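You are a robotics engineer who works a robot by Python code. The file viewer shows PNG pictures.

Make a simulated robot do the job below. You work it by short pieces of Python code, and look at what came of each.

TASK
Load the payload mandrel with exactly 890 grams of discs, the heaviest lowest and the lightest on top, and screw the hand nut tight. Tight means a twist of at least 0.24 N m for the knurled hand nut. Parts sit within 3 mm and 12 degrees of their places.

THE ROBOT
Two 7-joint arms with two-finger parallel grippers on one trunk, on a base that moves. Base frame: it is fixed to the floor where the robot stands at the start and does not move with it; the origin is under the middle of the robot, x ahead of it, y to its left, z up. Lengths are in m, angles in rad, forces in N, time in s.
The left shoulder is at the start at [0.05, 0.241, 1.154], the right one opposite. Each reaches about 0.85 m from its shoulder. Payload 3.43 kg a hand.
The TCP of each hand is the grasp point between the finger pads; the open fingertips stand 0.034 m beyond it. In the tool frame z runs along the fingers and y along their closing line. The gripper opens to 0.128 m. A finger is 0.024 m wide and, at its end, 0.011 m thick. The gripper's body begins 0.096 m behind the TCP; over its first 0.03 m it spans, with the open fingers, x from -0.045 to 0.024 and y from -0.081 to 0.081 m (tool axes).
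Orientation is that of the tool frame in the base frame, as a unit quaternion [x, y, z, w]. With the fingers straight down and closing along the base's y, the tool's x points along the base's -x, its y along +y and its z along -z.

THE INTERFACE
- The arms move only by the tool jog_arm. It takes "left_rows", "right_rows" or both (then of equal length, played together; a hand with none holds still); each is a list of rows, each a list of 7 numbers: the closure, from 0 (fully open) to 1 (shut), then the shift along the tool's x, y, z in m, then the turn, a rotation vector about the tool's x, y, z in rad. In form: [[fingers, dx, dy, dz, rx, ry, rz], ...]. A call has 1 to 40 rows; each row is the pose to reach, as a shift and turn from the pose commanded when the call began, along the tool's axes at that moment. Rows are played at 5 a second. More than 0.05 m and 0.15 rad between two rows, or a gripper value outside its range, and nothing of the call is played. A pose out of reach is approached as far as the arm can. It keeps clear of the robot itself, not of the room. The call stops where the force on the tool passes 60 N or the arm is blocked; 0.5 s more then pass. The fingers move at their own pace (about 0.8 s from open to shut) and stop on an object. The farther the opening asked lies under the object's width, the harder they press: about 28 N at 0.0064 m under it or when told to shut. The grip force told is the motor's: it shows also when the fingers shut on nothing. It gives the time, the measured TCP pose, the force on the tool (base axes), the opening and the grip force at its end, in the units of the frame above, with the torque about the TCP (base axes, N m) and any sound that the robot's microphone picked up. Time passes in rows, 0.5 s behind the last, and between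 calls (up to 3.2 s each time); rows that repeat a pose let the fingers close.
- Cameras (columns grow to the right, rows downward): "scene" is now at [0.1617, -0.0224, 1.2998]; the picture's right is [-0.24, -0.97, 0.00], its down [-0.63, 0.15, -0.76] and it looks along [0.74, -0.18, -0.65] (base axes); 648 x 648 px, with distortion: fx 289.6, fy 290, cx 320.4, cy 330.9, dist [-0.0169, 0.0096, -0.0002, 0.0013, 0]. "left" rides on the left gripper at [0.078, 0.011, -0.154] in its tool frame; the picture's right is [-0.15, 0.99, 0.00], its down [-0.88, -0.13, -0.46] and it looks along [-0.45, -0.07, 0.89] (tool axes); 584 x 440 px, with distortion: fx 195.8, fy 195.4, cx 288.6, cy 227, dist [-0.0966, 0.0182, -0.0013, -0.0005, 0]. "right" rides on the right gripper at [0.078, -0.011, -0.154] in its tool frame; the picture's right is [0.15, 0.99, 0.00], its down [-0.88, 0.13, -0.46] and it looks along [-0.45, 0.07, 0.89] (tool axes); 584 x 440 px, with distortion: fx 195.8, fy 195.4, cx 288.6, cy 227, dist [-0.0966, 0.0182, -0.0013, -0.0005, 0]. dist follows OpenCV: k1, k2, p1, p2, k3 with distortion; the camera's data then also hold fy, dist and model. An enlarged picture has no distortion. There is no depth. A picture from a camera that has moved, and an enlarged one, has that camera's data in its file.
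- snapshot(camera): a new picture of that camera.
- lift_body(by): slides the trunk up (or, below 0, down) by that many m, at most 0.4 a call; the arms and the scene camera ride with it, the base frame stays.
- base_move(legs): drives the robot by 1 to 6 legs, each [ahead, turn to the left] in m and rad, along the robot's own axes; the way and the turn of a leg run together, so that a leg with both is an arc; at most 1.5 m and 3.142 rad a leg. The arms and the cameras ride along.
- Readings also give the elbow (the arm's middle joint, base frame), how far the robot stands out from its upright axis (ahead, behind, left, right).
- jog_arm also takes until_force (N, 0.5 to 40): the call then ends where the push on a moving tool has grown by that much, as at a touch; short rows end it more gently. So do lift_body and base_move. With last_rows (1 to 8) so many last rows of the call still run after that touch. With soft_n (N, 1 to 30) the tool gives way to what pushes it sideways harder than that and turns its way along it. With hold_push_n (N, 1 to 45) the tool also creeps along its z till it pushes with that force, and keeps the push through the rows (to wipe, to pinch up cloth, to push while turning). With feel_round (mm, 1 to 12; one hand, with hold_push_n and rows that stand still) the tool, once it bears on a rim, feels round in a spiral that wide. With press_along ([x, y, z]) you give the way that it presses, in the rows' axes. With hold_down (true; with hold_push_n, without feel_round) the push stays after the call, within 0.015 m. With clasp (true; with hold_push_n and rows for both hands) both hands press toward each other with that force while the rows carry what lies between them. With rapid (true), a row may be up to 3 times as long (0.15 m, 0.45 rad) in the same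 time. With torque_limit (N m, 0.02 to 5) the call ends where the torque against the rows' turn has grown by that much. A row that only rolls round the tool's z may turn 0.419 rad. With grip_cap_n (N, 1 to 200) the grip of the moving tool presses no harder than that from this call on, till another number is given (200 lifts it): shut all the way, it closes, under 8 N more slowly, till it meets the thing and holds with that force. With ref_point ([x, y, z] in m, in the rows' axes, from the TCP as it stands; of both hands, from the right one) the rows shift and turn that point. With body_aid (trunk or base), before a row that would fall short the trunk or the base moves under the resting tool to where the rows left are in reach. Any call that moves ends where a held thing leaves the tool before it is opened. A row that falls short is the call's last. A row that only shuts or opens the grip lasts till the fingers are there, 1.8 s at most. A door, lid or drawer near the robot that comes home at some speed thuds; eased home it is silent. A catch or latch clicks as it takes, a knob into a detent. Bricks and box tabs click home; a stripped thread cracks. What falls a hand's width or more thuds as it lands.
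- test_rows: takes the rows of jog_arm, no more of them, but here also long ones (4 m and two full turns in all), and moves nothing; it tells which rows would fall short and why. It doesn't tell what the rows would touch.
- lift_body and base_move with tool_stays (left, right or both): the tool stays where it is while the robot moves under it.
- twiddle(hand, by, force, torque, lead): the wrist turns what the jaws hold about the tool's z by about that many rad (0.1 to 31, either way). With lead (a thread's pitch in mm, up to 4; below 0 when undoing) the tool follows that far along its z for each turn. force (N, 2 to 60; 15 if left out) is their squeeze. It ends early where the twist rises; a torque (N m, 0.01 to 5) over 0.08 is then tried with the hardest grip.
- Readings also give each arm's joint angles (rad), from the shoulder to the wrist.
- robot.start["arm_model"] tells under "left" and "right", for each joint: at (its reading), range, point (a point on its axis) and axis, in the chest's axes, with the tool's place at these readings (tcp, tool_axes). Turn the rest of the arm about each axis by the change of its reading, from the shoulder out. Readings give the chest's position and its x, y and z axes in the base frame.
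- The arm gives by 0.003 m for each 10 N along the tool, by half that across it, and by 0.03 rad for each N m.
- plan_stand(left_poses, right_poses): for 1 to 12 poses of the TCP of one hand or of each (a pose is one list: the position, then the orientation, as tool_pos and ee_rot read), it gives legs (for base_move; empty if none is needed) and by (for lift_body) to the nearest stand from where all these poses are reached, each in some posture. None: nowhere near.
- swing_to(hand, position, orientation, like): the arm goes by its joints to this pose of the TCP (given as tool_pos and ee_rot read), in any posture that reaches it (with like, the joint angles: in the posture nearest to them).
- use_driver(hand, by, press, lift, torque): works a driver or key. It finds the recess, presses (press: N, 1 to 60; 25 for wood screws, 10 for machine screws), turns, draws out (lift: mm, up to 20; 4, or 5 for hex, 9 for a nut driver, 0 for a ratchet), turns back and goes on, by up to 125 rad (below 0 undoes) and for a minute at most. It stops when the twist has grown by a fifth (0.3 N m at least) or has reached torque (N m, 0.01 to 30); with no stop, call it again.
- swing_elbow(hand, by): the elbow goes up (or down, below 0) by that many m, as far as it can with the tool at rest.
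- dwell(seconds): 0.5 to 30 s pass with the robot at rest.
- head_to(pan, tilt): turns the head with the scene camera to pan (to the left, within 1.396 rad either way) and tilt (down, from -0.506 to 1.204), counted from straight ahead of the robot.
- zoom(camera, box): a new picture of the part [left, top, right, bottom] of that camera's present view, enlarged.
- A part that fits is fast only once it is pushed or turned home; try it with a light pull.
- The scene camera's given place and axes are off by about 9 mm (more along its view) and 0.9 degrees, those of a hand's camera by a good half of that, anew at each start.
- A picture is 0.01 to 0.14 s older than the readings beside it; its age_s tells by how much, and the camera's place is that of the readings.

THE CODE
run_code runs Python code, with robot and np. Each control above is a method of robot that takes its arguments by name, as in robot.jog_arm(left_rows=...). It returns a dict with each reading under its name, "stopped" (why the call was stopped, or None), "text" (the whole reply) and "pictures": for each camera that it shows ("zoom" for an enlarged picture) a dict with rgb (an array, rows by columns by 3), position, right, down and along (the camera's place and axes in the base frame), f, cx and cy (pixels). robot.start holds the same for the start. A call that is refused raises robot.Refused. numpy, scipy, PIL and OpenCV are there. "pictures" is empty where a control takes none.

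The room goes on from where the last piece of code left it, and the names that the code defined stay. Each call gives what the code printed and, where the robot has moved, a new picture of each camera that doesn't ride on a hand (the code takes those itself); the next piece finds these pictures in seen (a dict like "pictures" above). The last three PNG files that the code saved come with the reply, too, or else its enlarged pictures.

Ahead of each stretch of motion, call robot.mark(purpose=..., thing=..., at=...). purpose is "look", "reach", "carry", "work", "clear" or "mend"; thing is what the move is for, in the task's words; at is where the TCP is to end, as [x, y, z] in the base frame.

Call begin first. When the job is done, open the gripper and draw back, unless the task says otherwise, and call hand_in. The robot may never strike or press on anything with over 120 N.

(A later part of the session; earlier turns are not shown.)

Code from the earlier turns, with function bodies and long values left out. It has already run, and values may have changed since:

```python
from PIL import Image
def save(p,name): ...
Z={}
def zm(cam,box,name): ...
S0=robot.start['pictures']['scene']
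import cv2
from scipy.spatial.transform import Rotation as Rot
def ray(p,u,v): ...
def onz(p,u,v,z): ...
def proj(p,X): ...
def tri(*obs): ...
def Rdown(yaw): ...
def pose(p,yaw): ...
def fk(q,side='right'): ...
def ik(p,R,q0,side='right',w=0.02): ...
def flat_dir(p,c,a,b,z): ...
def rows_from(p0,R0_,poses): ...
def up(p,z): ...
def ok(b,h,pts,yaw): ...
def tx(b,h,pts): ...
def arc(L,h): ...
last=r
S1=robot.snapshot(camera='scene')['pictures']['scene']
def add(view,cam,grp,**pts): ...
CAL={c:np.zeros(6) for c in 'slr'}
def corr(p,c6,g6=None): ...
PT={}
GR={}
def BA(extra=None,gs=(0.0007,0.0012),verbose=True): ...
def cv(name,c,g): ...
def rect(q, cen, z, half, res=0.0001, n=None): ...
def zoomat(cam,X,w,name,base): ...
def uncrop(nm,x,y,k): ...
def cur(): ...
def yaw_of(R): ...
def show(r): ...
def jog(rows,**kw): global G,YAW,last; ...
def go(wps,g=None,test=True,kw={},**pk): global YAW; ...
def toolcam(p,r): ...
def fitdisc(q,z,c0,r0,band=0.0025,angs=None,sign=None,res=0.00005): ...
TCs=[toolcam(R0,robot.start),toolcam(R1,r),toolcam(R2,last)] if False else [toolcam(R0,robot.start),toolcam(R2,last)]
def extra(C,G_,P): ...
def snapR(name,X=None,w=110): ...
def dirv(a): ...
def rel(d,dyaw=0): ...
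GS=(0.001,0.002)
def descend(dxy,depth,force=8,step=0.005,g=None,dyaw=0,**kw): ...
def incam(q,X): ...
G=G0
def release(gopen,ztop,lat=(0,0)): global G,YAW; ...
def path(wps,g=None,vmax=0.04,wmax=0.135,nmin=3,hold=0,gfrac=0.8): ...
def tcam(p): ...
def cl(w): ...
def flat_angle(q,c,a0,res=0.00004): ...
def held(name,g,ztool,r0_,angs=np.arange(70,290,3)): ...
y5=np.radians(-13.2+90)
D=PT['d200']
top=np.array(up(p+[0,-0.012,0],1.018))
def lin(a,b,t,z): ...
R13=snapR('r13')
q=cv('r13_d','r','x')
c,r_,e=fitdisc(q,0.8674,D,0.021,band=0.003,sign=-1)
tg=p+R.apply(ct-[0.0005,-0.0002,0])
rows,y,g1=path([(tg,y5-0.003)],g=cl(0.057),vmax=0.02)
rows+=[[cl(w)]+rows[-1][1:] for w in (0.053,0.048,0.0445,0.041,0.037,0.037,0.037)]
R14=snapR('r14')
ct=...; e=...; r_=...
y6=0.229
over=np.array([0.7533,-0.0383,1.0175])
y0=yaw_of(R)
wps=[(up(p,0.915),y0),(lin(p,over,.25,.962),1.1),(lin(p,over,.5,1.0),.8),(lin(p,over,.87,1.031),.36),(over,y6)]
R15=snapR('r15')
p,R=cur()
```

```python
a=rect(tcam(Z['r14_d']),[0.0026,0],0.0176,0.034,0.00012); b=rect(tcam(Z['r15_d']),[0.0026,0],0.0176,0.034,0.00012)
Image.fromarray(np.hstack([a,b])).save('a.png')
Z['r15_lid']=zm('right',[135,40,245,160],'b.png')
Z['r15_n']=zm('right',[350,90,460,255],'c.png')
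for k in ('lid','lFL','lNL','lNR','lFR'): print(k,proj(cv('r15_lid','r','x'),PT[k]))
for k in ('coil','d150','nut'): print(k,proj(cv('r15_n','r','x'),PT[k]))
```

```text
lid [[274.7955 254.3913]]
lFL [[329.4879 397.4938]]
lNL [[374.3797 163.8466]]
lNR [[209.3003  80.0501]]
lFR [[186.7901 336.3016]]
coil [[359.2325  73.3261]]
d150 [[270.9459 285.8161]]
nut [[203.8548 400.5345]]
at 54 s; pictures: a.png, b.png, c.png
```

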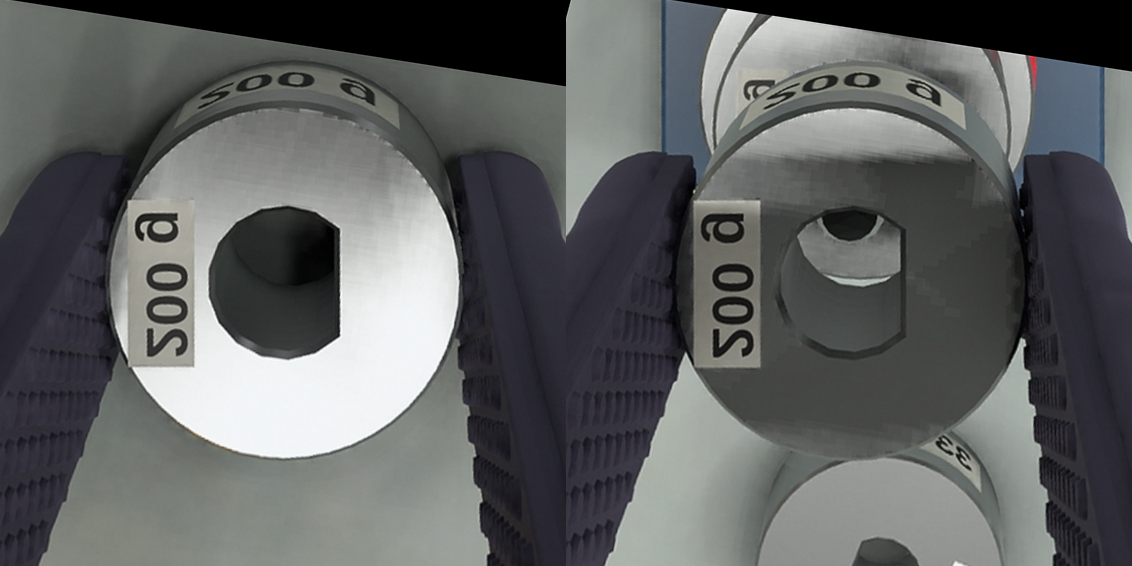

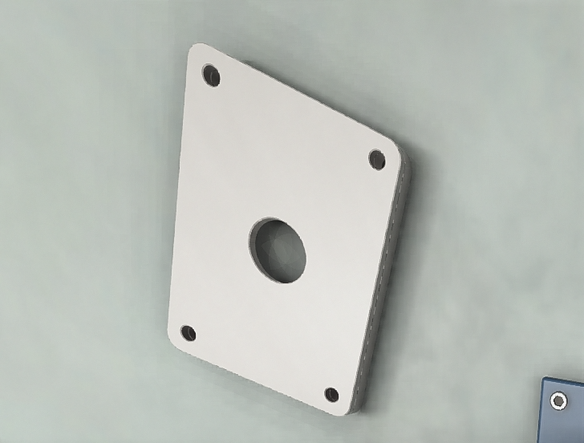

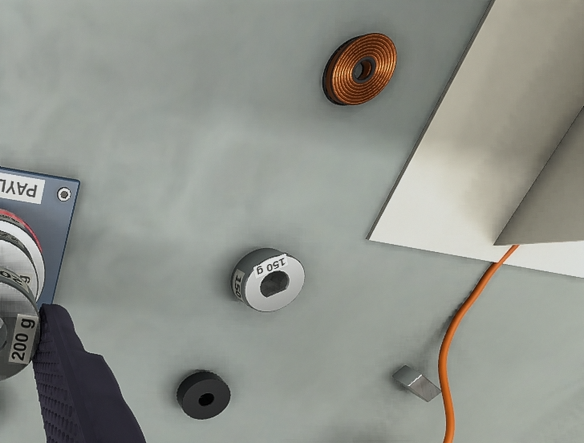

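```python
add('r15_p','r','r15',sFR=(207.5,183.5),sFL=(398.5,215))
add('r15_lid','r','r15',lid=(277.5,250.5),lFL=(332,394.5),lNL=(377,160),lNR=(211,75.5),lFR=(188.5,333))
add('r15_n','r','r15',coil=(363,70),d150=(274.5,284),nut=(206.5,399))
BA(extra,gs=GS,verbose=False); print(GR['r15'],PT['tip'],PT['nut'],CAL['r'])
ct,r_,e=fitdisc(tcam(Z['r14_d']),0.0176,[0.002,0,0],0.021,band=0.003,sign=-1); print(ct,r_)
ic=incam(tcam(Z['r14_d']),ct); q=cv('r15_d','r','r15'); c15=q['position']+ic[0]*q['right']+ic[1]*q['down']+ic[2]*q['along']
print('to tip',PT['tip']-c15, 'tool x dir',np.degrees(np.arctan2(*(q['right'][[1,0]]))))
tt=tcam(Z['r14_d']); Mw=np.stack([q['right'],q['down'],q['along']],1)@np.stack([tt['right'],tt['down'],tt['along']],1).T
fw=Mw@dirv(np.radians(-89.87)); print('flat world',np.degrees(np.arctan2(fw[1],fw[0])),'axis',Mw[:,2])
b=rect(q,c15,PT['tip'][2],0.0125,0.00005).copy(); o=(PT['tip']-c15)/0.00005
for rr in (100,76): cv2.circle(b,(int(250-o[1]),int(250-o[0])),rr,(0,255,0),1)
Image.fromarray(b).save('a.png')
Z['s15_m']=zm('scene',[405,295,485,375],'c.png')
```

```text
[ 0.001  -0.0004 -0.0002 -0.0005 -0.0011 -0.0003] [ 0.7509 -0.0394  0.9717] [0.7912 0.1519 0.8633] [ 0.0011  0.0009  0.0083 -0.007  -0.001  -0.0082]
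[ 0.0025 -0.0002  0.0176] 0.020940200646095513
to tip [ 0.0011  0.0019 -0.0273] tool x dir 111.97664754168993
flat world -76.94088790493579 axis [-0.0025  0.0019 -1.    ]
at 54 s; pictures: a.png, c.png
```

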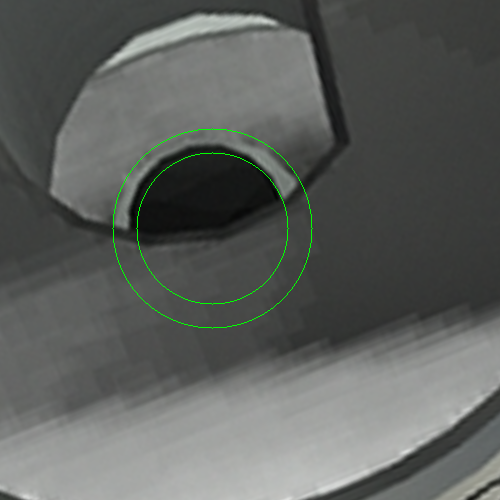

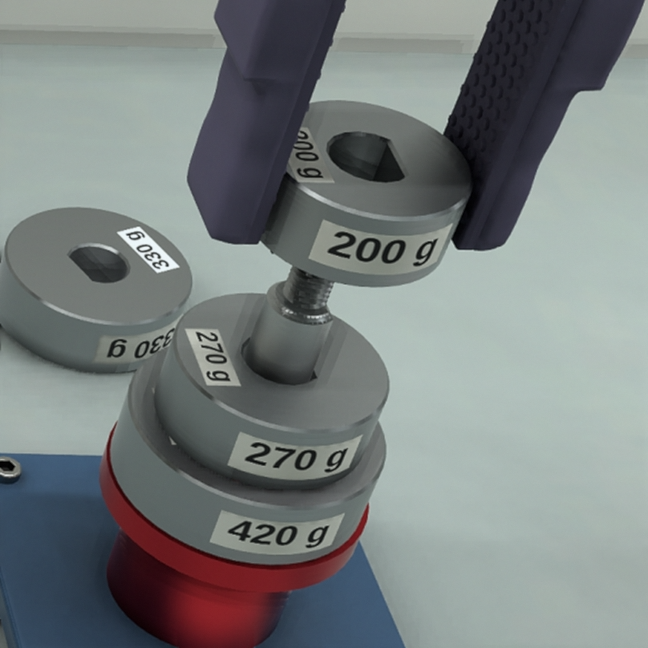

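```python
r=descend([0.0011,0.0015],0.046)
R16=snapR('r16'); p,R=cur(); save(zoomat('right',p+[0,0,-0.02],110,'r16_d',R16),'b.png')
Z['s16_m']=zm('scene',[400,300,480,380],'c.png')
```

```text
t 55.6 stopped stopped in row 8 (right hand): the force on the tool changed by as much as was asked; the commanded pose now lies on the row's line, as far along as the tool got p [0.7546, -0.0392, 0.9952] yaw 0.2306 zax [-0.0002  0.002  -1.    ] F [-0.2, -0.1, 0.9] T [-0.03, 0.01, -0.02] w 0.0426 grip 27.4
  q [-0.934, 2.262, 0.859, 1.501, 1.979, -1.419, 0.712] elbow [0.5646, -0.2685, 1.2696] chest [0.1428, 0.0364, 1.1545]
  > right joints allow a turn about the tool's z of: [2.443, -3.665]
  > stopped in row 8 (right hand): the force on the tool changed by as much as was asked; the commanded pose now lies on the row's line, as far along as the tool got
went [ 0.0027  0.0003 -0.0211]
at 56 s; pictures: scene, b.png, c.png
```

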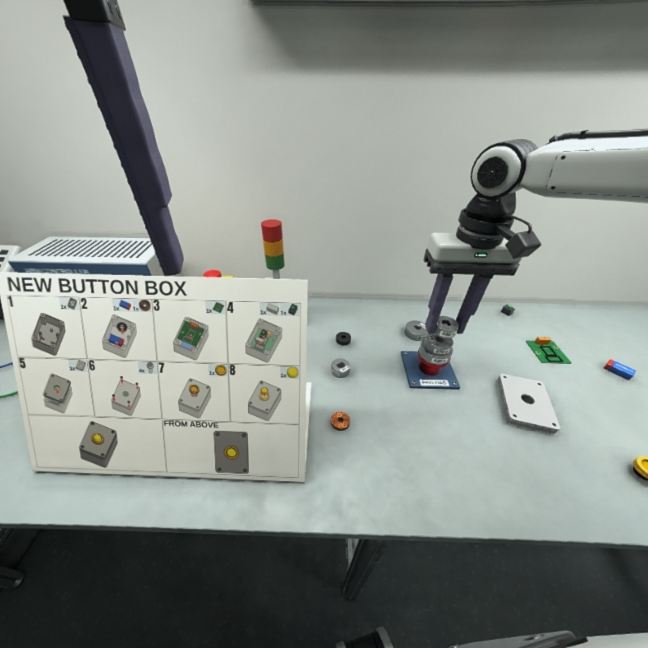

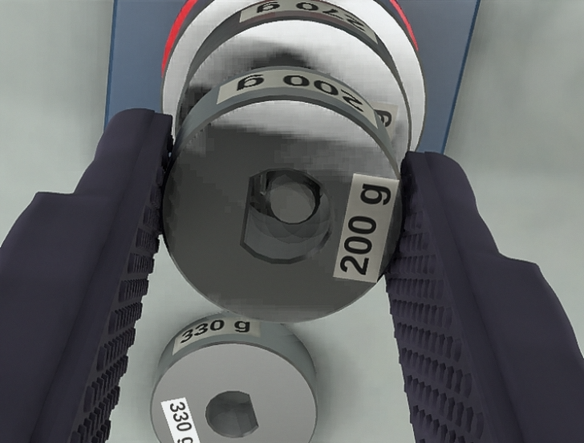

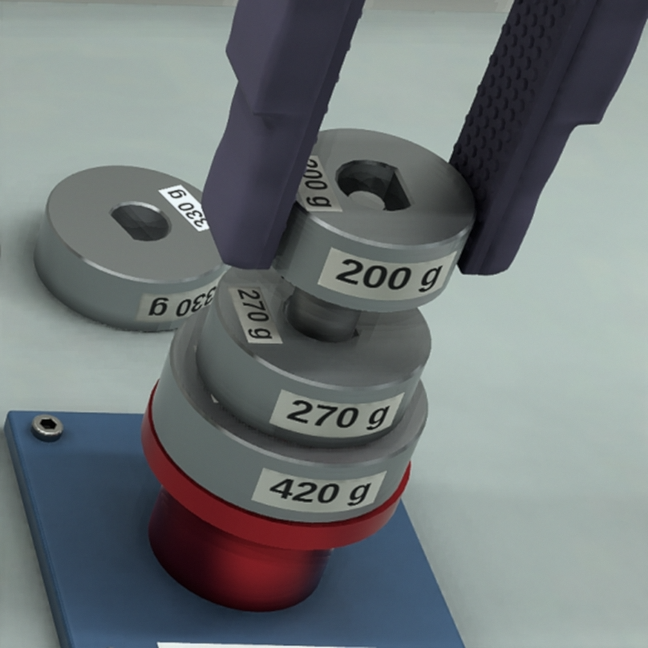

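```python
zoomat('right',p+[0,0,-0.018],40,'r16_b',R16); save(Z['r16_b'],'b.png')
qt=tcam(Z['r16_b']); ct0=np.array([0.0025,-0.0002,0.0176])
cb,rb,e=fitdisc(qt,0.0176,ct0,0.0091,band=0.0005,angs=np.r_[-40:210:3]); print('bore',cb,rb,e)
ztip=p[2]-0.9717
for dz_ in (-0.001,0,0.001):
    cs,rs,e=fitdisc(qt,ztip+dz_,onz(tcam(Z['r16_d']),294,199,ztip+dz_),0.004,band=0.0006,sign=-1); print('stud',cs,rs,e,'world off',R.apply(cs-ct0))
a=rect(qt,ct0,0.0176,0.0125,0.00005).copy(); cv2.circle(a,(250,250),183,(0,255,0),1)
b=rect(qt,ct0,ztip,0.0125,0.00005).copy(); cv2.circle(b,(250,250),80,(0,255,0),1)
Image.fromarray(np.hstack([a,b])[:,::-1]).save('a.png')
qs=cv('r4_t','r','r4'); print('tip face radius before',fitdisc(qs,0.9717,PT['tip'],0.004,band=0.0006))
```

```text
bore [ 0.0025 -0.0002  0.0176] 0.009126448338368363 5.608626352836179e-05
stud [0.0035 0.0015 0.0225] 0.0040343312307233176 4.8082826787651436e-05 world off [-0.0014  0.0014 -0.0049]
stud [0.0031 0.0015 0.0235] 0.00405343690576242 5.1689506312584035e-05 world off [-0.001   0.0016 -0.0059]
stud [0.0027 0.0016 0.0245] 0.004076716113186082 5.4191495441615126e-05 world off [-0.0006  0.0017 -0.0069]
tip face radius before (array([ 0.751 , -0.0391,  0.9717]), np.float64(0.0039363174541152), 4.712447855243396e-05)
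at 56 s; pictures: b.png, a.png
```

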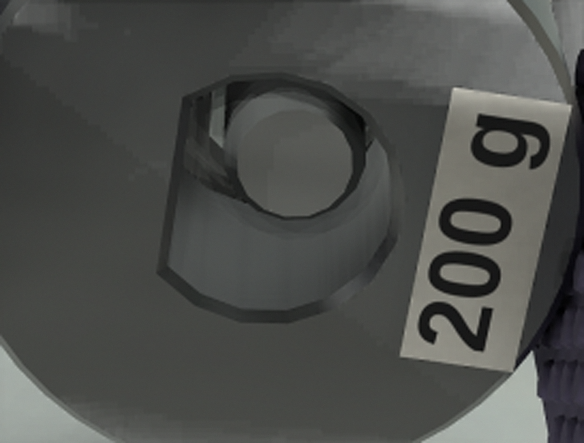

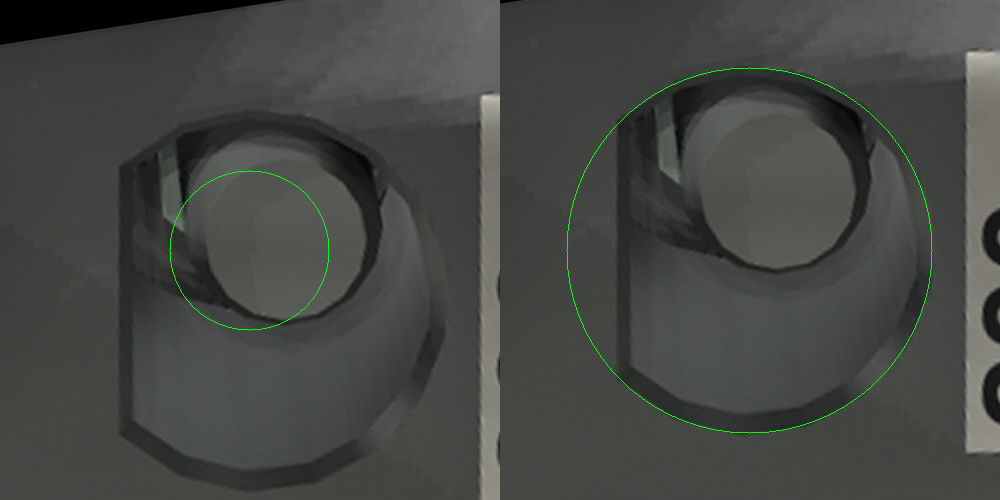

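```python
p,R=cur(); d=np.array([-0.0009,0.0016,0])
poses=[(G,p+d+[0,0,0.0008],R),(G,p+d+[0,0,0.0005],R)]+[(G,p+d+[0,0,-z],R) for z in (0.002,0.006,0.011,0.016,0.021,0.025)]
r=jog(rows_from(p,R,poses),until_force=9); print('went',cur()[0]-p)
R17=snapR('r17'); p,R=cur(); save(zoomat('right',p+[0,0,-0.02],90,'r17_d',R17),'b.png')
Z['s17_m']=zm('scene',[400,300,480,380],'c.png')
```

```text
t 58.0 stopped stopped in row 8 (right hand): the force on the tool changed by as much as was asked; the commanded pose now lies on the row's line, as far along as the tool got p [0.7541, -0.0373, 0.9754] yaw 0.2306 zax [-0.0022  0.0018 -1.    ] F [-0.5, -0.2, -0.1] T [-0.03, -0.01, -0.05] w 0.0426 grip 27.2
  q [-0.946, 2.271, 0.819, 1.52, 1.981, -1.361, 0.721] elbow [0.5669, -0.2692, 1.2653] chest [0.1429, 0.0364, 1.155]
  > right joints allow a turn about the tool's z of: [2.443, -3.665]
  > stopped in row 8 (right hand): the force on the tool changed by as much as was asked; the commanded pose now lies on the row's line, as far along as the tool got
went [-0.0005  0.0019 -0.0198]
at 58 s; pictures: scene, b.png, c.png
```

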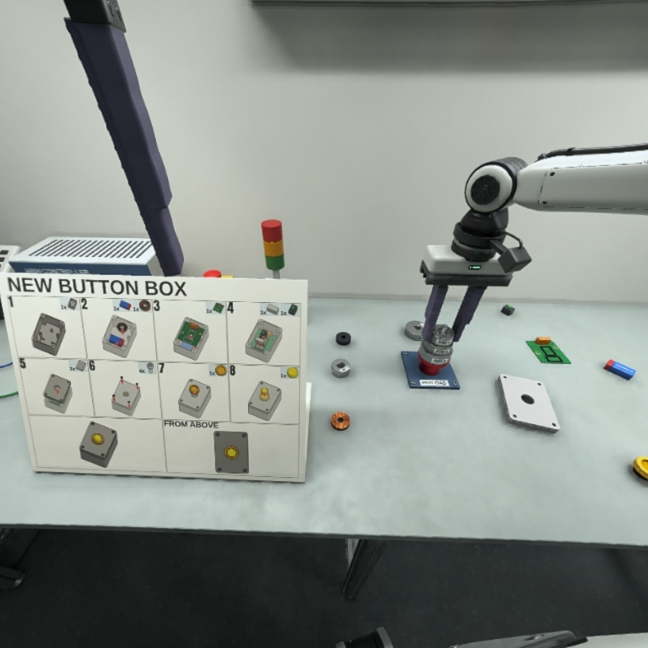

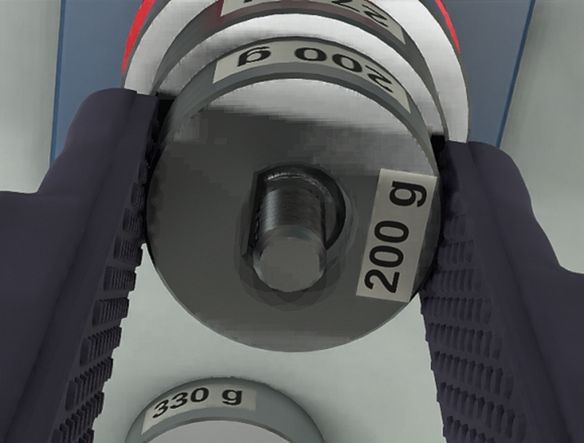

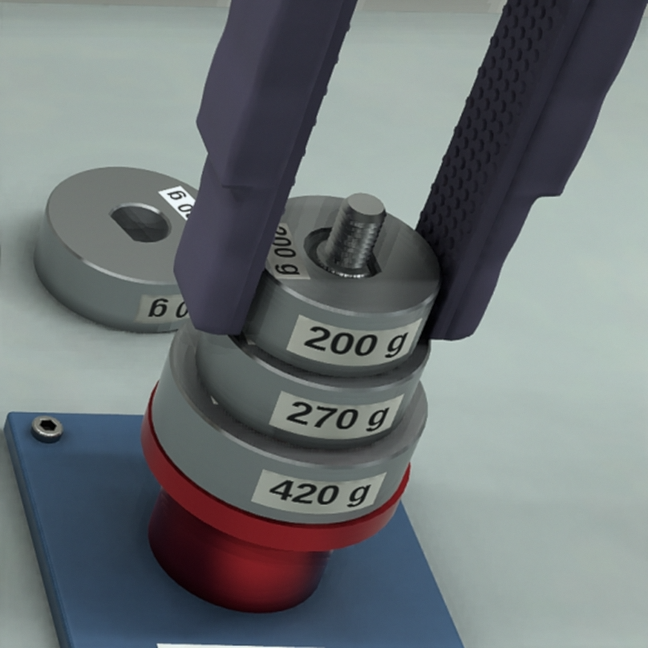

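```python
SEAT3=cur()[0].copy(); p,R=cur()
S17=robot.snapshot(camera='scene')['pictures']['scene']
save(zoomat('scene',PT['nut']-[0,0,.008],36,'s17_n',S17),'a.png')
print('board top',tri((corr(S0,CAL['s']),106,258),(corr(S1,CAL['s']),308,279)))
print('tower top',tri((corr(S0,CAL['s']),65,223),(corr(S1,CAL['s']),272,222)))
q=corr(R15,CAL['r'],GR['r15']); print('board foot',onz(q,878/2,352/2,.848),'tower box',onz(q,838/2,527/2,.848),'clip',onz(q,905/2,462/2,.855))
qn=cv('r1_nut','r','r1'); print('nut top',fitdisc(qn,0.8633,PT['nut'],0.016,band=0.003,angs=np.arange(-70,110,3),sign=1))
N=PT['nut']; b0=np.array([*last['robot x, y, heading'][:2],0])
for dh in (0,0.15,0.2,0.25,0.3):
    Rb=Rot.from_euler('z',-dh); f=lambda X:Rb.apply(np.array(X)-b0)+b0
    ps=[(0,up(p,1.02),R),(0,f(up(N,1.0)),Rdown(.45-dh)),(0,f(up(N+[.01,.005,0],.93)),Rdown(.45-dh)),(0,f(up(N+[.01,.005,0],.886)),Rdown(.45-dh)),(0,f(up(N,.99)),Rdown(.45-dh)),(0,f(up(p,1.02)),Rdown(.45-dh)),(0,f(up(p,.99)),Rdown(.45-dh))]
    print(dh,Rb.inv().apply(p-b0)+b0,robot.test_rows(right_rows=rows_from(p,R,ps))['text'])
```

```text
board top (array([0.6209, 0.1847, 1.1055]), [0.0007, 0.0007])
tower top (array([0.8389, 0.325 , 1.091 ]), [0.0011, 0.0011])
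board foot [0.6511 0.1933 0.848 ] tower box [0.8141 0.283  0.848 ] clip [0.7232 0.2882 0.855 ]
nut top (array([0.7913, 0.1518, 0.8633]), np.float64(0.017576303584174103), 0.00010853507941861219)
0 [ 0.7541 -0.0373  0.9754] right hand would fall short: row 2, 3, 4, 5, 6 (row 2: joint 1, 2 at its end (1 is at the shoulder); short by 0.081 m and 0.087 rad; another posture of the arm reaches the last pose; with body_aid the robot looks for a place from which the rows are in reach)
0.15 [0.7584 0.0546 0.9754] right hand would fall short: row 3, 4, 5 (row 3: joint 1, 2 at its end (1 is at the shoulder); short by 0.072 m and 0.0 rad; another posture of the arm reaches the last pose; with body_aid the robot looks for a place from which the rows are in reach)
0.2 [0.7568 0.0852 0.9754] right hand would fall short: row 4 (row 4: joint 1, 2 at its end (1 is at the shoulder); short by 0.039 m and 0.0 rad; another posture of the arm reaches the last pose; with body_aid the robot looks for a place from which the rows are in reach)
0.25 [0.7536 0.1157 0.9754] every row is in reach
0.3 [0.7489 0.1461 0.9754] every row is in reach
at 58 s; pictures: scene, a.png
```

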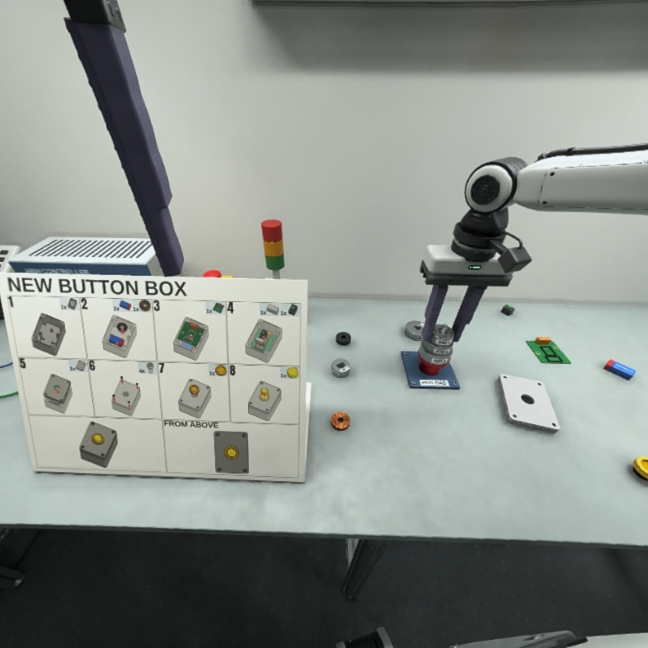

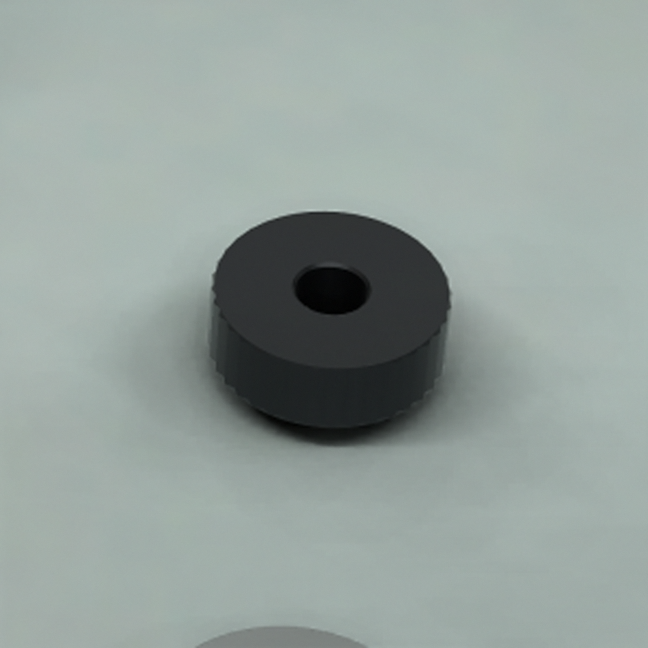

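```python
robot.mark(purpose='clear',thing='200 g disc',at=[float(p[0]),float(p[1]),1.022])
release(cl(0.055),1.022)
robot.mark(purpose='reach',thing='hand nut',at=[float(N[0]),float(N[1]),0.885])
r=robot.base_move(legs=[[0,0.3]]); last=r; show(r); print(r['robot x, y, heading']); YAW=yaw_of(cur()[1])
R18=snapR('r18'); Image.fromarray(R18['rgb']).resize((1168,880),Image.LANCZOS).save('a.png')
S18=robot.snapshot(camera='scene')['pictures']['scene']
save(zoomat('scene',PT['tip']-[0,0,.04],90,'s18_m',S18),'b.png')
```

```text
t 59.8 stopped None p [0.7539, -0.0377, 1.0219] yaw 0.2306 zax [-0.0002  0.002  -1.    ] F [0.2, -0.2, 0.1] T [0.01, 0.0, -0.03] w 0.0547 grip 0.2
  q [-0.881, 2.279, 0.862, 1.48, 2.014, -1.471, 0.705] elbow [0.5615, -0.2674, 1.2801] chest [0.1429, 0.0364, 1.1546]
  > right joints allow a turn about the tool's z of: [2.443, -3.665]
t 61.5 stopped None p [0.7486, 0.1461, 1.0218] yaw 0.5322 zax [-0.0019 -0.0005 -1.    ] F [0.3, 0.9, 0.1] T [-0.06, -0.02, 0.01] w 0.0547 grip 0.0
  q [-0.883, 2.279, 0.86, 1.478, 2.014, -1.471, 0.703] elbow [0.6314, -0.1316, 1.2776] chest [0.1428, 0.0367, 1.1546]
[0.1496, 0.0392, 0.795]
at 61 s; pictures: scene, a.png, b.png
```

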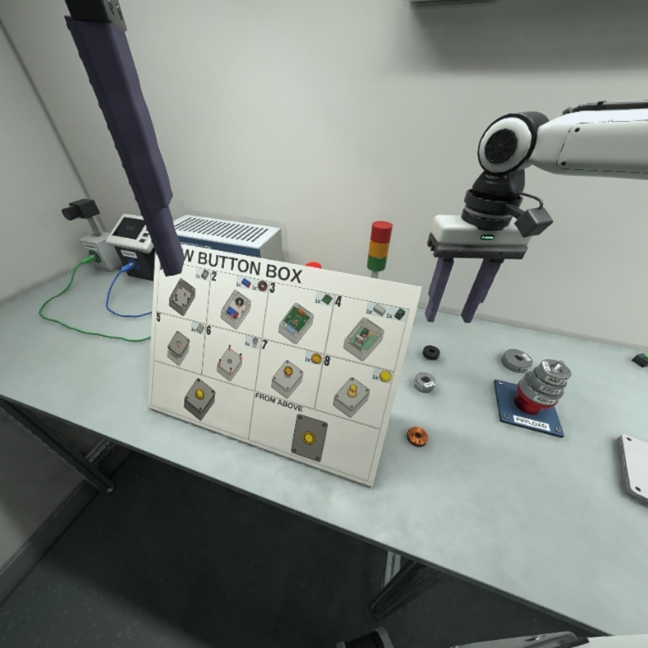

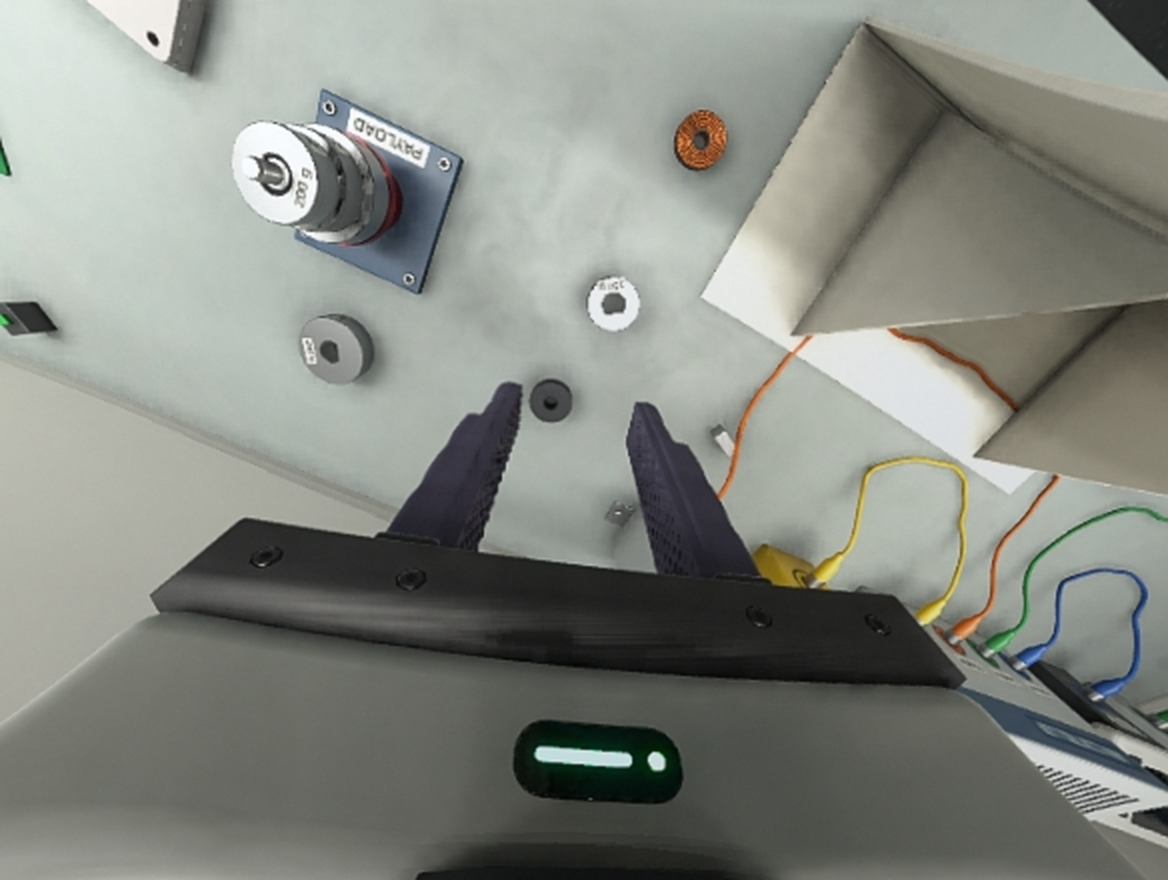

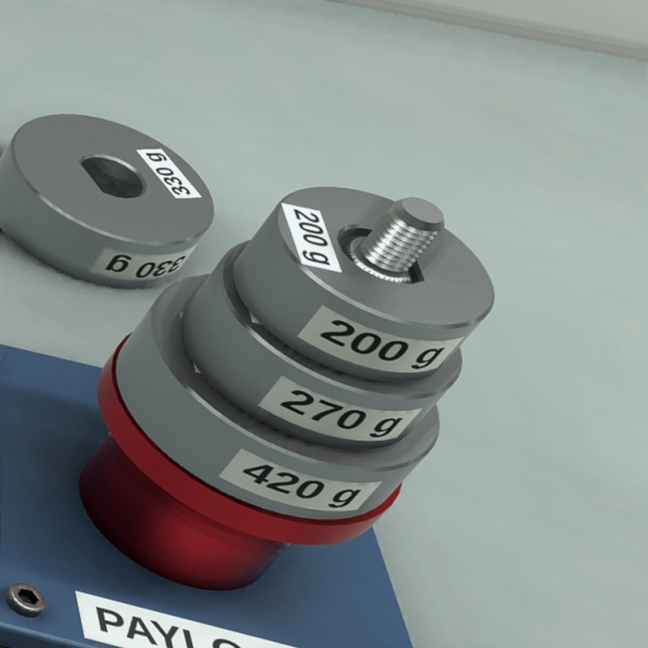

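```python
zoomat('right',N,60,'r18_n',R18); q=cv('r18_n','r','x')
c,r_,e=fitdisc(q,0.8633,N,0.0176,band=0.004,angs=np.arange(-70,110,3),sign=1); print(c,r_,e)
yn=YAW
r=go([(up(N,0.92),yn)],g=cl(0.052),vmax=0.03,hold=2)
R19=snapR('r19'); p,R=cur(); save(zoomat('right',N,90,'r19_d',R19),'a.png')
q=cv('r19_d','r','x'); print(fitdisc(q,0.8633,N,0.0176,band=0.003,angs=np.arange(-70,110,3),sign=1))
ct,r_,e=fitdisc(tcam(Z['r19_d']),p[2]-0.8633,[0,0,0],0.0176,band=0.004,angs=np.arange(80,280,3),sign=1); print('tool',ct,r_,e,p+R.apply(ct))
im=rect(tcam(Z['r19_d']),ct,ct[2],0.025,0.0001); Image.fromarray(np.clip(im.astype(float)*1.8,0,255).astype('uint8')).save('b.png')
```

```text
[0.7918 0.1522 0.8633] 0.017597039022518912 5.110968434163081e-05
t 63.1 stopped None p [0.7913, 0.1514, 0.9179] yaw 0.5302 zax [-0.0014 -0.0025 -1.    ] F [0.0, -0.9, -0.3] T [-0.01, 0.01, 0.03] w 0.0525 grip 0.0
  q [-1.103, 2.34, 0.771, 1.323, 2.014, -1.243, 0.581] elbow [0.6478, -0.0997, 1.2428] chest [0.1434, 0.0367, 1.1544]
  > right joints allow a turn about the tool's z of: [2.618, -3.491]
(array([0.7908, 0.1528, 0.8633]), np.float64(0.017465705686948153), 3.004630940350861e-05)
tool [-0.0016  0.0011  0.0546] 0.017426269979707223 4.308829264703523e-05 [0.7921 0.153  0.8633]
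at 63 s; pictures: scene, a.png, b.png
```

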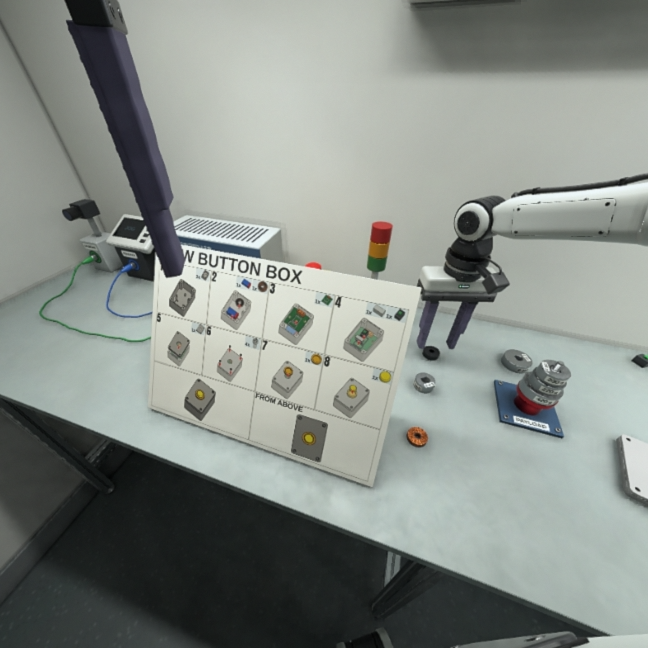

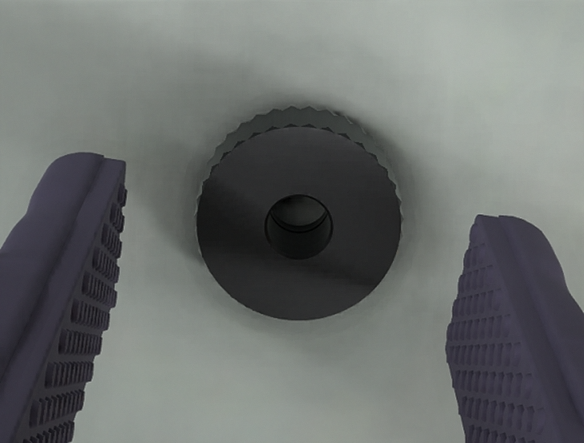

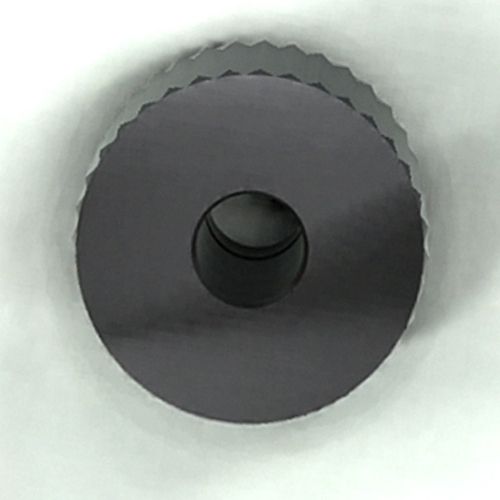

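```python
tg=p+R.apply(ct-[0.0,-0.0002,0]); tg[2]=0.8855
rows,y,g1=path([(tg,yn)],g=cl(0.050),vmax=0.02)
rows+=[[cl(w)]+rows[-1][1:] for w in (0.046,0.041,0.037,0.0335,0.0295,0.0295,0.0295)]
print(robot.test_rows(right_rows=rows)['text'])
r=jog(rows); YAW=y
R20=snapR('r20'); p,R=cur(); save(zoomat('right',p+[0,0,-0.022],80,'r20_d',R20),'a.png')
TC=dict(position=np.mean([t['position'] for t in TCs],0),right=np.mean([t['right'] for t in TCs],0),down=np.mean([t['down'] for t in TCs],0),along=np.mean([t['along'] for t in TCs],0)); print(TC['position'],len(TCs))
for zt in (p[2]-0.8633,0.022):
    print(fitdisc(tcam(Z['r20_d']),zt,[0,0,0],0.0175,band=0.003,angs=np.arange(115,245,3),sign=1))
```

```text
every row is in reach
t 66.0 stopped None p [0.7923, 0.1539, 0.8883] yaw 0.5302 zax [-0.0009 -0.0044 -1.    ] F [-0.7, 0.0, 0.0] T [0.0, -0.04, -0.01] w 0.0351 grip 27.4
  q [-1.169, 2.354, 0.763, 1.311, 2.005, -1.176, 0.583] elbow [0.6496, -0.0875, 1.2304] chest [0.1435, 0.0367, 1.1544]
  > right joints allow a turn about the tool's z of: [2.618, -3.491]
[ 0.0774 -0.0118 -0.154 ] 20
(array([-0.0009, -0.0003,  0.025 ]), np.float64(0.017535945912898313), 2.875935517695008e-05)
(array([ 0.0005, -0.0005,  0.022 ]), np.float64(0.017256382182060933), 2.847129101565468e-05)
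at 66 s; pictures: scene, a.png
```

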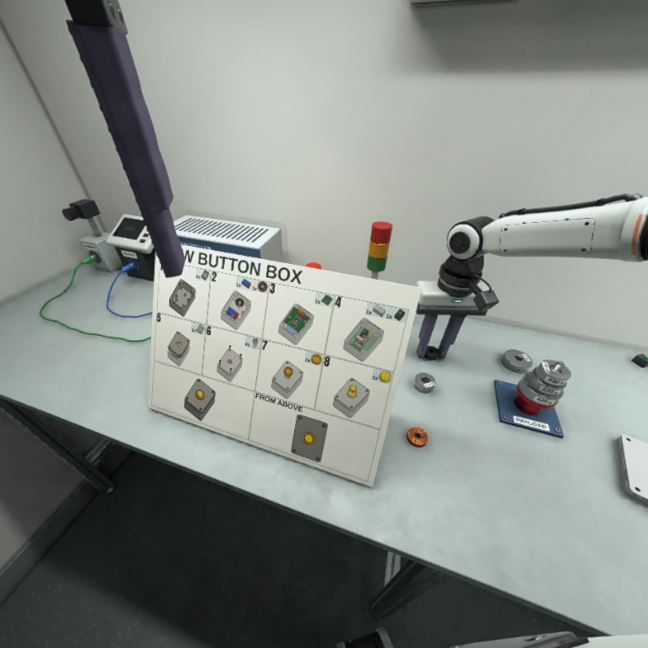

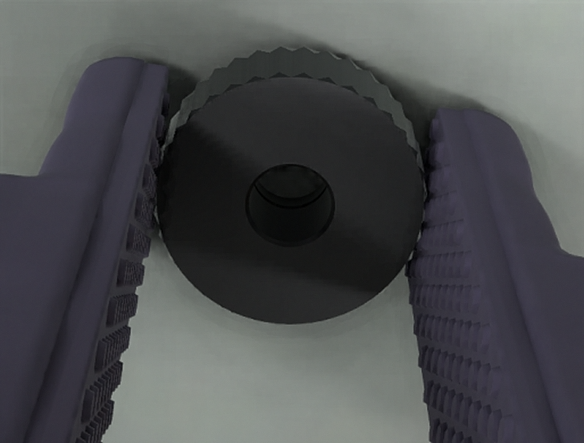

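```python
ZN=0.0245
cn,r_,e=fitdisc(tcam(Z['r20_d']),ZN,[0,0,0],0.0175,band=0.003,angs=np.arange(115,245,3),sign=1); print(cn,r_)
yT=1.8; over=np.array([0.7510,-0.0385,1.019])-Rdown(yT).apply(cn*[1,1,0]); p,R=cur(); y0=yaw_of(R)
robot.mark(purpose='carry',thing='hand nut',at=[float(over[0]),float(over[1]),1.011])
wps=[(up(p,0.92),y0),(lin(p,over,.3,1.0),y0+.35),(lin(p,over,.75,1.033),yT-.3),(over,yT)]
r=go(wps,vmax=0.03,hold=2)
R21=snapR('r21'); p,R=cur(); save(zoomat('right',p+[0,0,-0.025],80,'r21_d',R21),'b.png')
Z['r21_p']=zm('right',[190,100,350,220],'a.png')
Z['r21_lid']=zm('right',[310,0,430,100],'c.png')
for k in ('sBR','sFR','d330'): print(k,proj(cv('r21_p','r','x'),PT[k]))
```

```text
[-0.0006 -0.0004  0.0245] 0.017493187205484737
t 69.4 stopped None p [0.7505, -0.0411, 1.017] yaw 1.8018 zax [ 0.0006  0.0072 -1.    ] F [1.1, -0.3, -1.0] T [-0.03, 0.03, -0.01] w 0.0351 grip 27.5
  q [-0.49, 1.655, 0.744, 1.78, 1.702, -1.792, -0.733] elbow [0.5948, -0.2875, 1.1858] chest [0.1436, 0.0368, 1.1544]
  > right joints allow a turn about the tool's z of: [3.665, -2.269]
sBR [[278.8044 194.1595]]
sFR [[467.2684 226.12  ]]
d330 [[ 89.4003 266.8289]]
at 69 s; pictures: scene, b.png, a.png, c.png
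```

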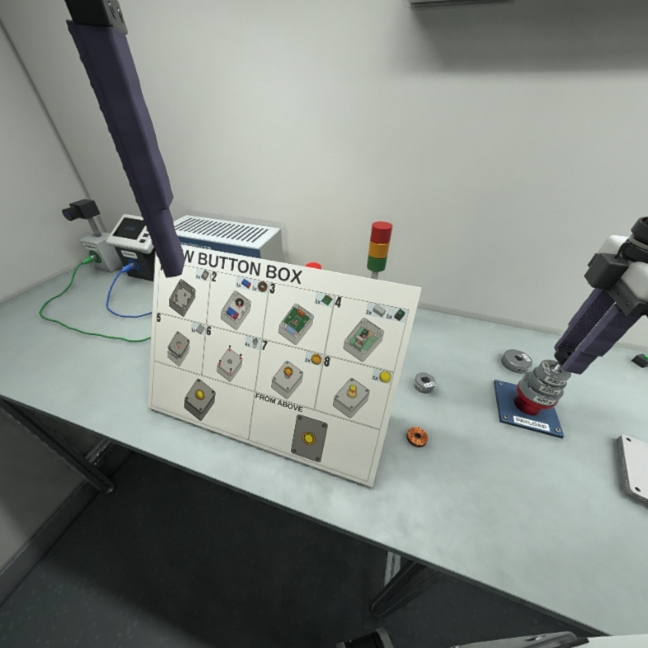

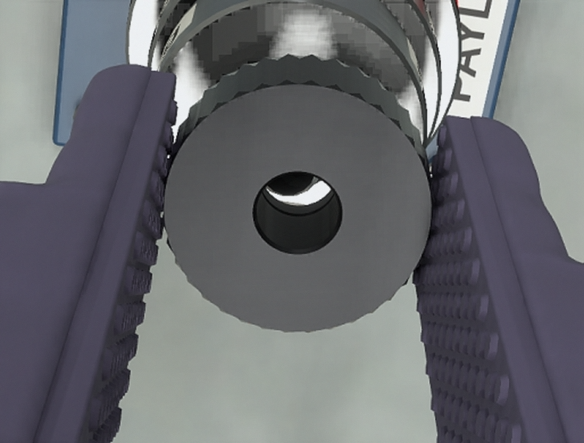

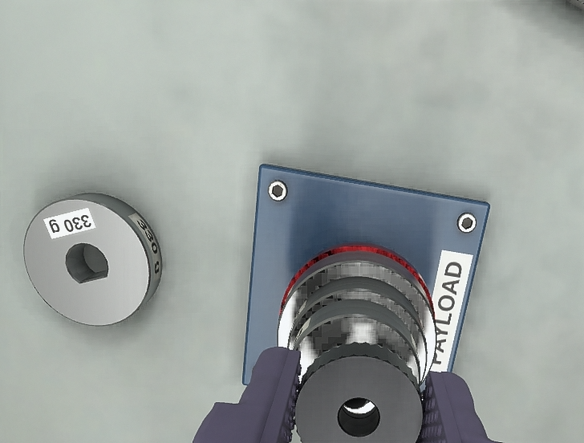

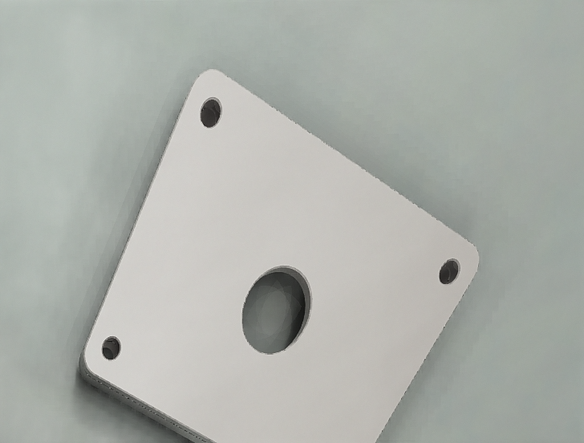

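```python
add('r21_p','r','r21',sBR=(277.5,190.5),sFR=(466.5,222.5),d330=(87.5,263.5))
add('r21_lid','r','r21',lFR=(211,112),lNR=(449.5,271),lFL=(111,347.5),lid=(276.5,309.5))
BA(extra,gs=GS,verbose=False); print(GR['r21'],PT['tip'],CAL['r'])
tt=tcam(Z['r21_d']); cn,r_,e=fitdisc(tt,ZN,[0,0,0],0.0175,band=0.002,angs=np.arange(125,235,3),sign=1); print('rim',cn,r_,e)
ch,rh,e=fitdisc(tt,ZN,cn,0.0058,band=0.0005,sign=1); print('hole',ch,rh,e)
ic=incam(tt,ch); q=cv('r21_d','r','r21'); c21=q['position']+ic[0]*q['right']+ic[1]*q['down']+ic[2]*q['along']
Mw=np.stack([q['right'],q['down'],q['along']],1)@np.stack([tt['right'],tt['down'],tt['along']],1).T
print('to tip',PT['tip']-c21,'axis',Mw[:,2])
zoomat('right',p+[0,0,-0.025],30,'r21_b',R21); qb=cv('r21_b','r','r21')
b=rect(qb,PT['tip'],PT['tip'][2]-0.001,0.0125,0.00005).copy()
cv2.circle(b,(250,250),100,(0,255,0),1)
a=rect(cv('r21_p','r','r21'),PT['tip'],0.9576,0.03,0.00012).copy(); cv2.circle(a,(250,250),int(0.02095/0.00012),(0,255,0),1)
Image.fromarray(np.hstack([b,a])).save('a.png')
S21=robot.snapshot(camera='scene')['pictures']['scene']
save(zoomat('scene',PT['tip'],60,'s21_m',S21),'b.png')
```

```text
[-0.0006  0.0007 -0.0007  0.0013  0.0005 -0.0006] [ 0.7511 -0.0395  0.9715] [ 0.0011  0.0009  0.0086 -0.0071 -0.0013 -0.0082]
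rim [-0.0007 -0.0004  0.0245] 0.017595965125057903 6.0775405738906774e-05
hole [-0.0006 -0.0004  0.0245] 0.005909315498864771 8.573605028996956e-06
to tip [ 0.0006  0.0025 -0.0214] axis [ 0.0009  0.0062 -1.    ]
Traceback (most recent call last):
  File "code58", line 14, in <module>
    Image.fromarray(np.hstack([b,a])).save('a.png')
                    ~~~~~~~~~^^^^^^^
ValueError: all the input array dimensions except for the concatenation axis must match exactly, but along dimension 0, the array at index 0 has size 500 and the array at index 1 has size 499
at 69 s; pictures: 307_zoom.png
```

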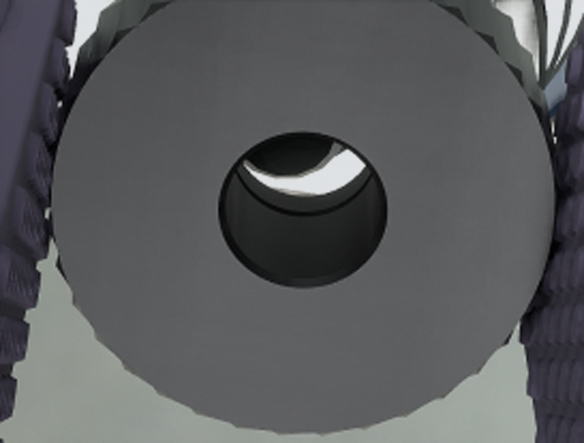

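```python
Image.fromarray(np.hstack([b,cv2.resize(a,(500,500))])).save('a.png')
S21=robot.snapshot(camera='scene')['pictures']['scene']
save(zoomat('scene',PT['tip'],60,'s21_m',S21),'b.png')
```

```text
at 69 s; pictures: a.png, b.png
```

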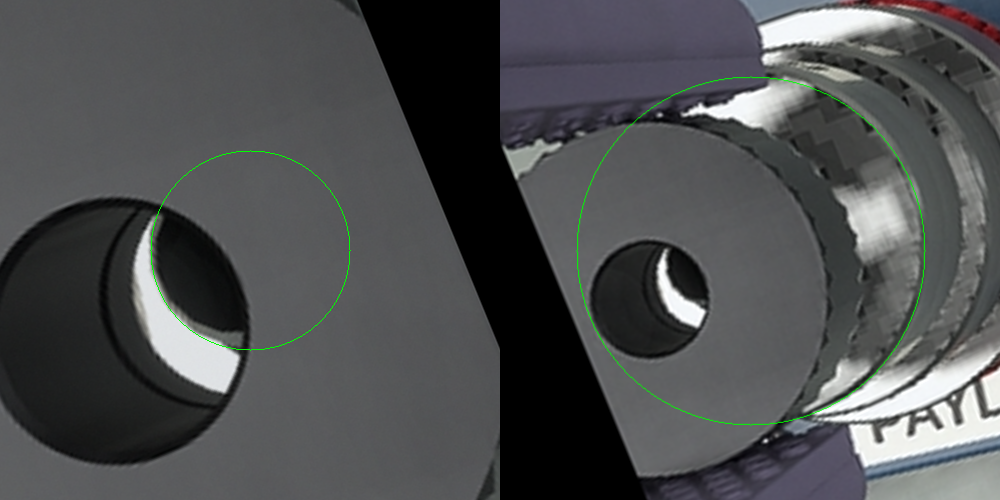

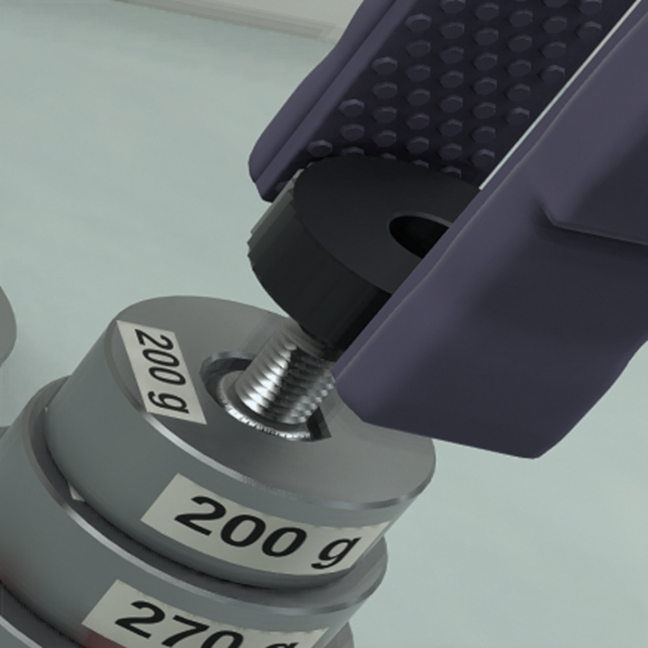

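```python
p,R=cur(); ax=np.array([0.0008,0.0067,-1]); rv=np.cross(ax/np.linalg.norm(ax),[0,0,-1])*0.8; R2_=Rot.from_rotvec(rv)*R
nb=np.array([-0.0006,-0.0004,0.0403]); base=p+R.apply(nb)-R2_.apply(nb)+[0.0006,0.0024,0]
poses=[(G,base+[0,0,-z],R2_) for z in (0.0005,0.0015,0.003,0.005,0.007,0.009,0.011,0.013,0.015)]
r=jog(rows_from(p,R,poses),until_force=5); print('went',cur()[0]-p)
R22=snapR('r22'); p,R=cur(); save(zoomat('right',p+[0,0,-0.027],34,'r22_b',R22),'a.png')
save(zoomat('scene',PT['tip'],60,'s22_m',S21),'b.png')
```

```text
t 71.4 stopped None p [0.7511, -0.039, 1.0027] yaw 1.8018 zax [ 0.  0. -1.] F [1.0, -0.3, 0.5] T [-0.04, 0.05, -0.03] w 0.0351 grip 27.7
  q [-0.513, 1.658, 0.719, 1.787, 1.691, -1.752, -0.726] elbow [0.5939, -0.2901, 1.1832] chest [0.1436, 0.0366, 1.1544]
  > right joints allow a turn about the tool's z of: [3.665, -2.269]
went [ 0.0006  0.0021 -0.0143]
at 71 s; pictures: scene, a.png, b.png
```

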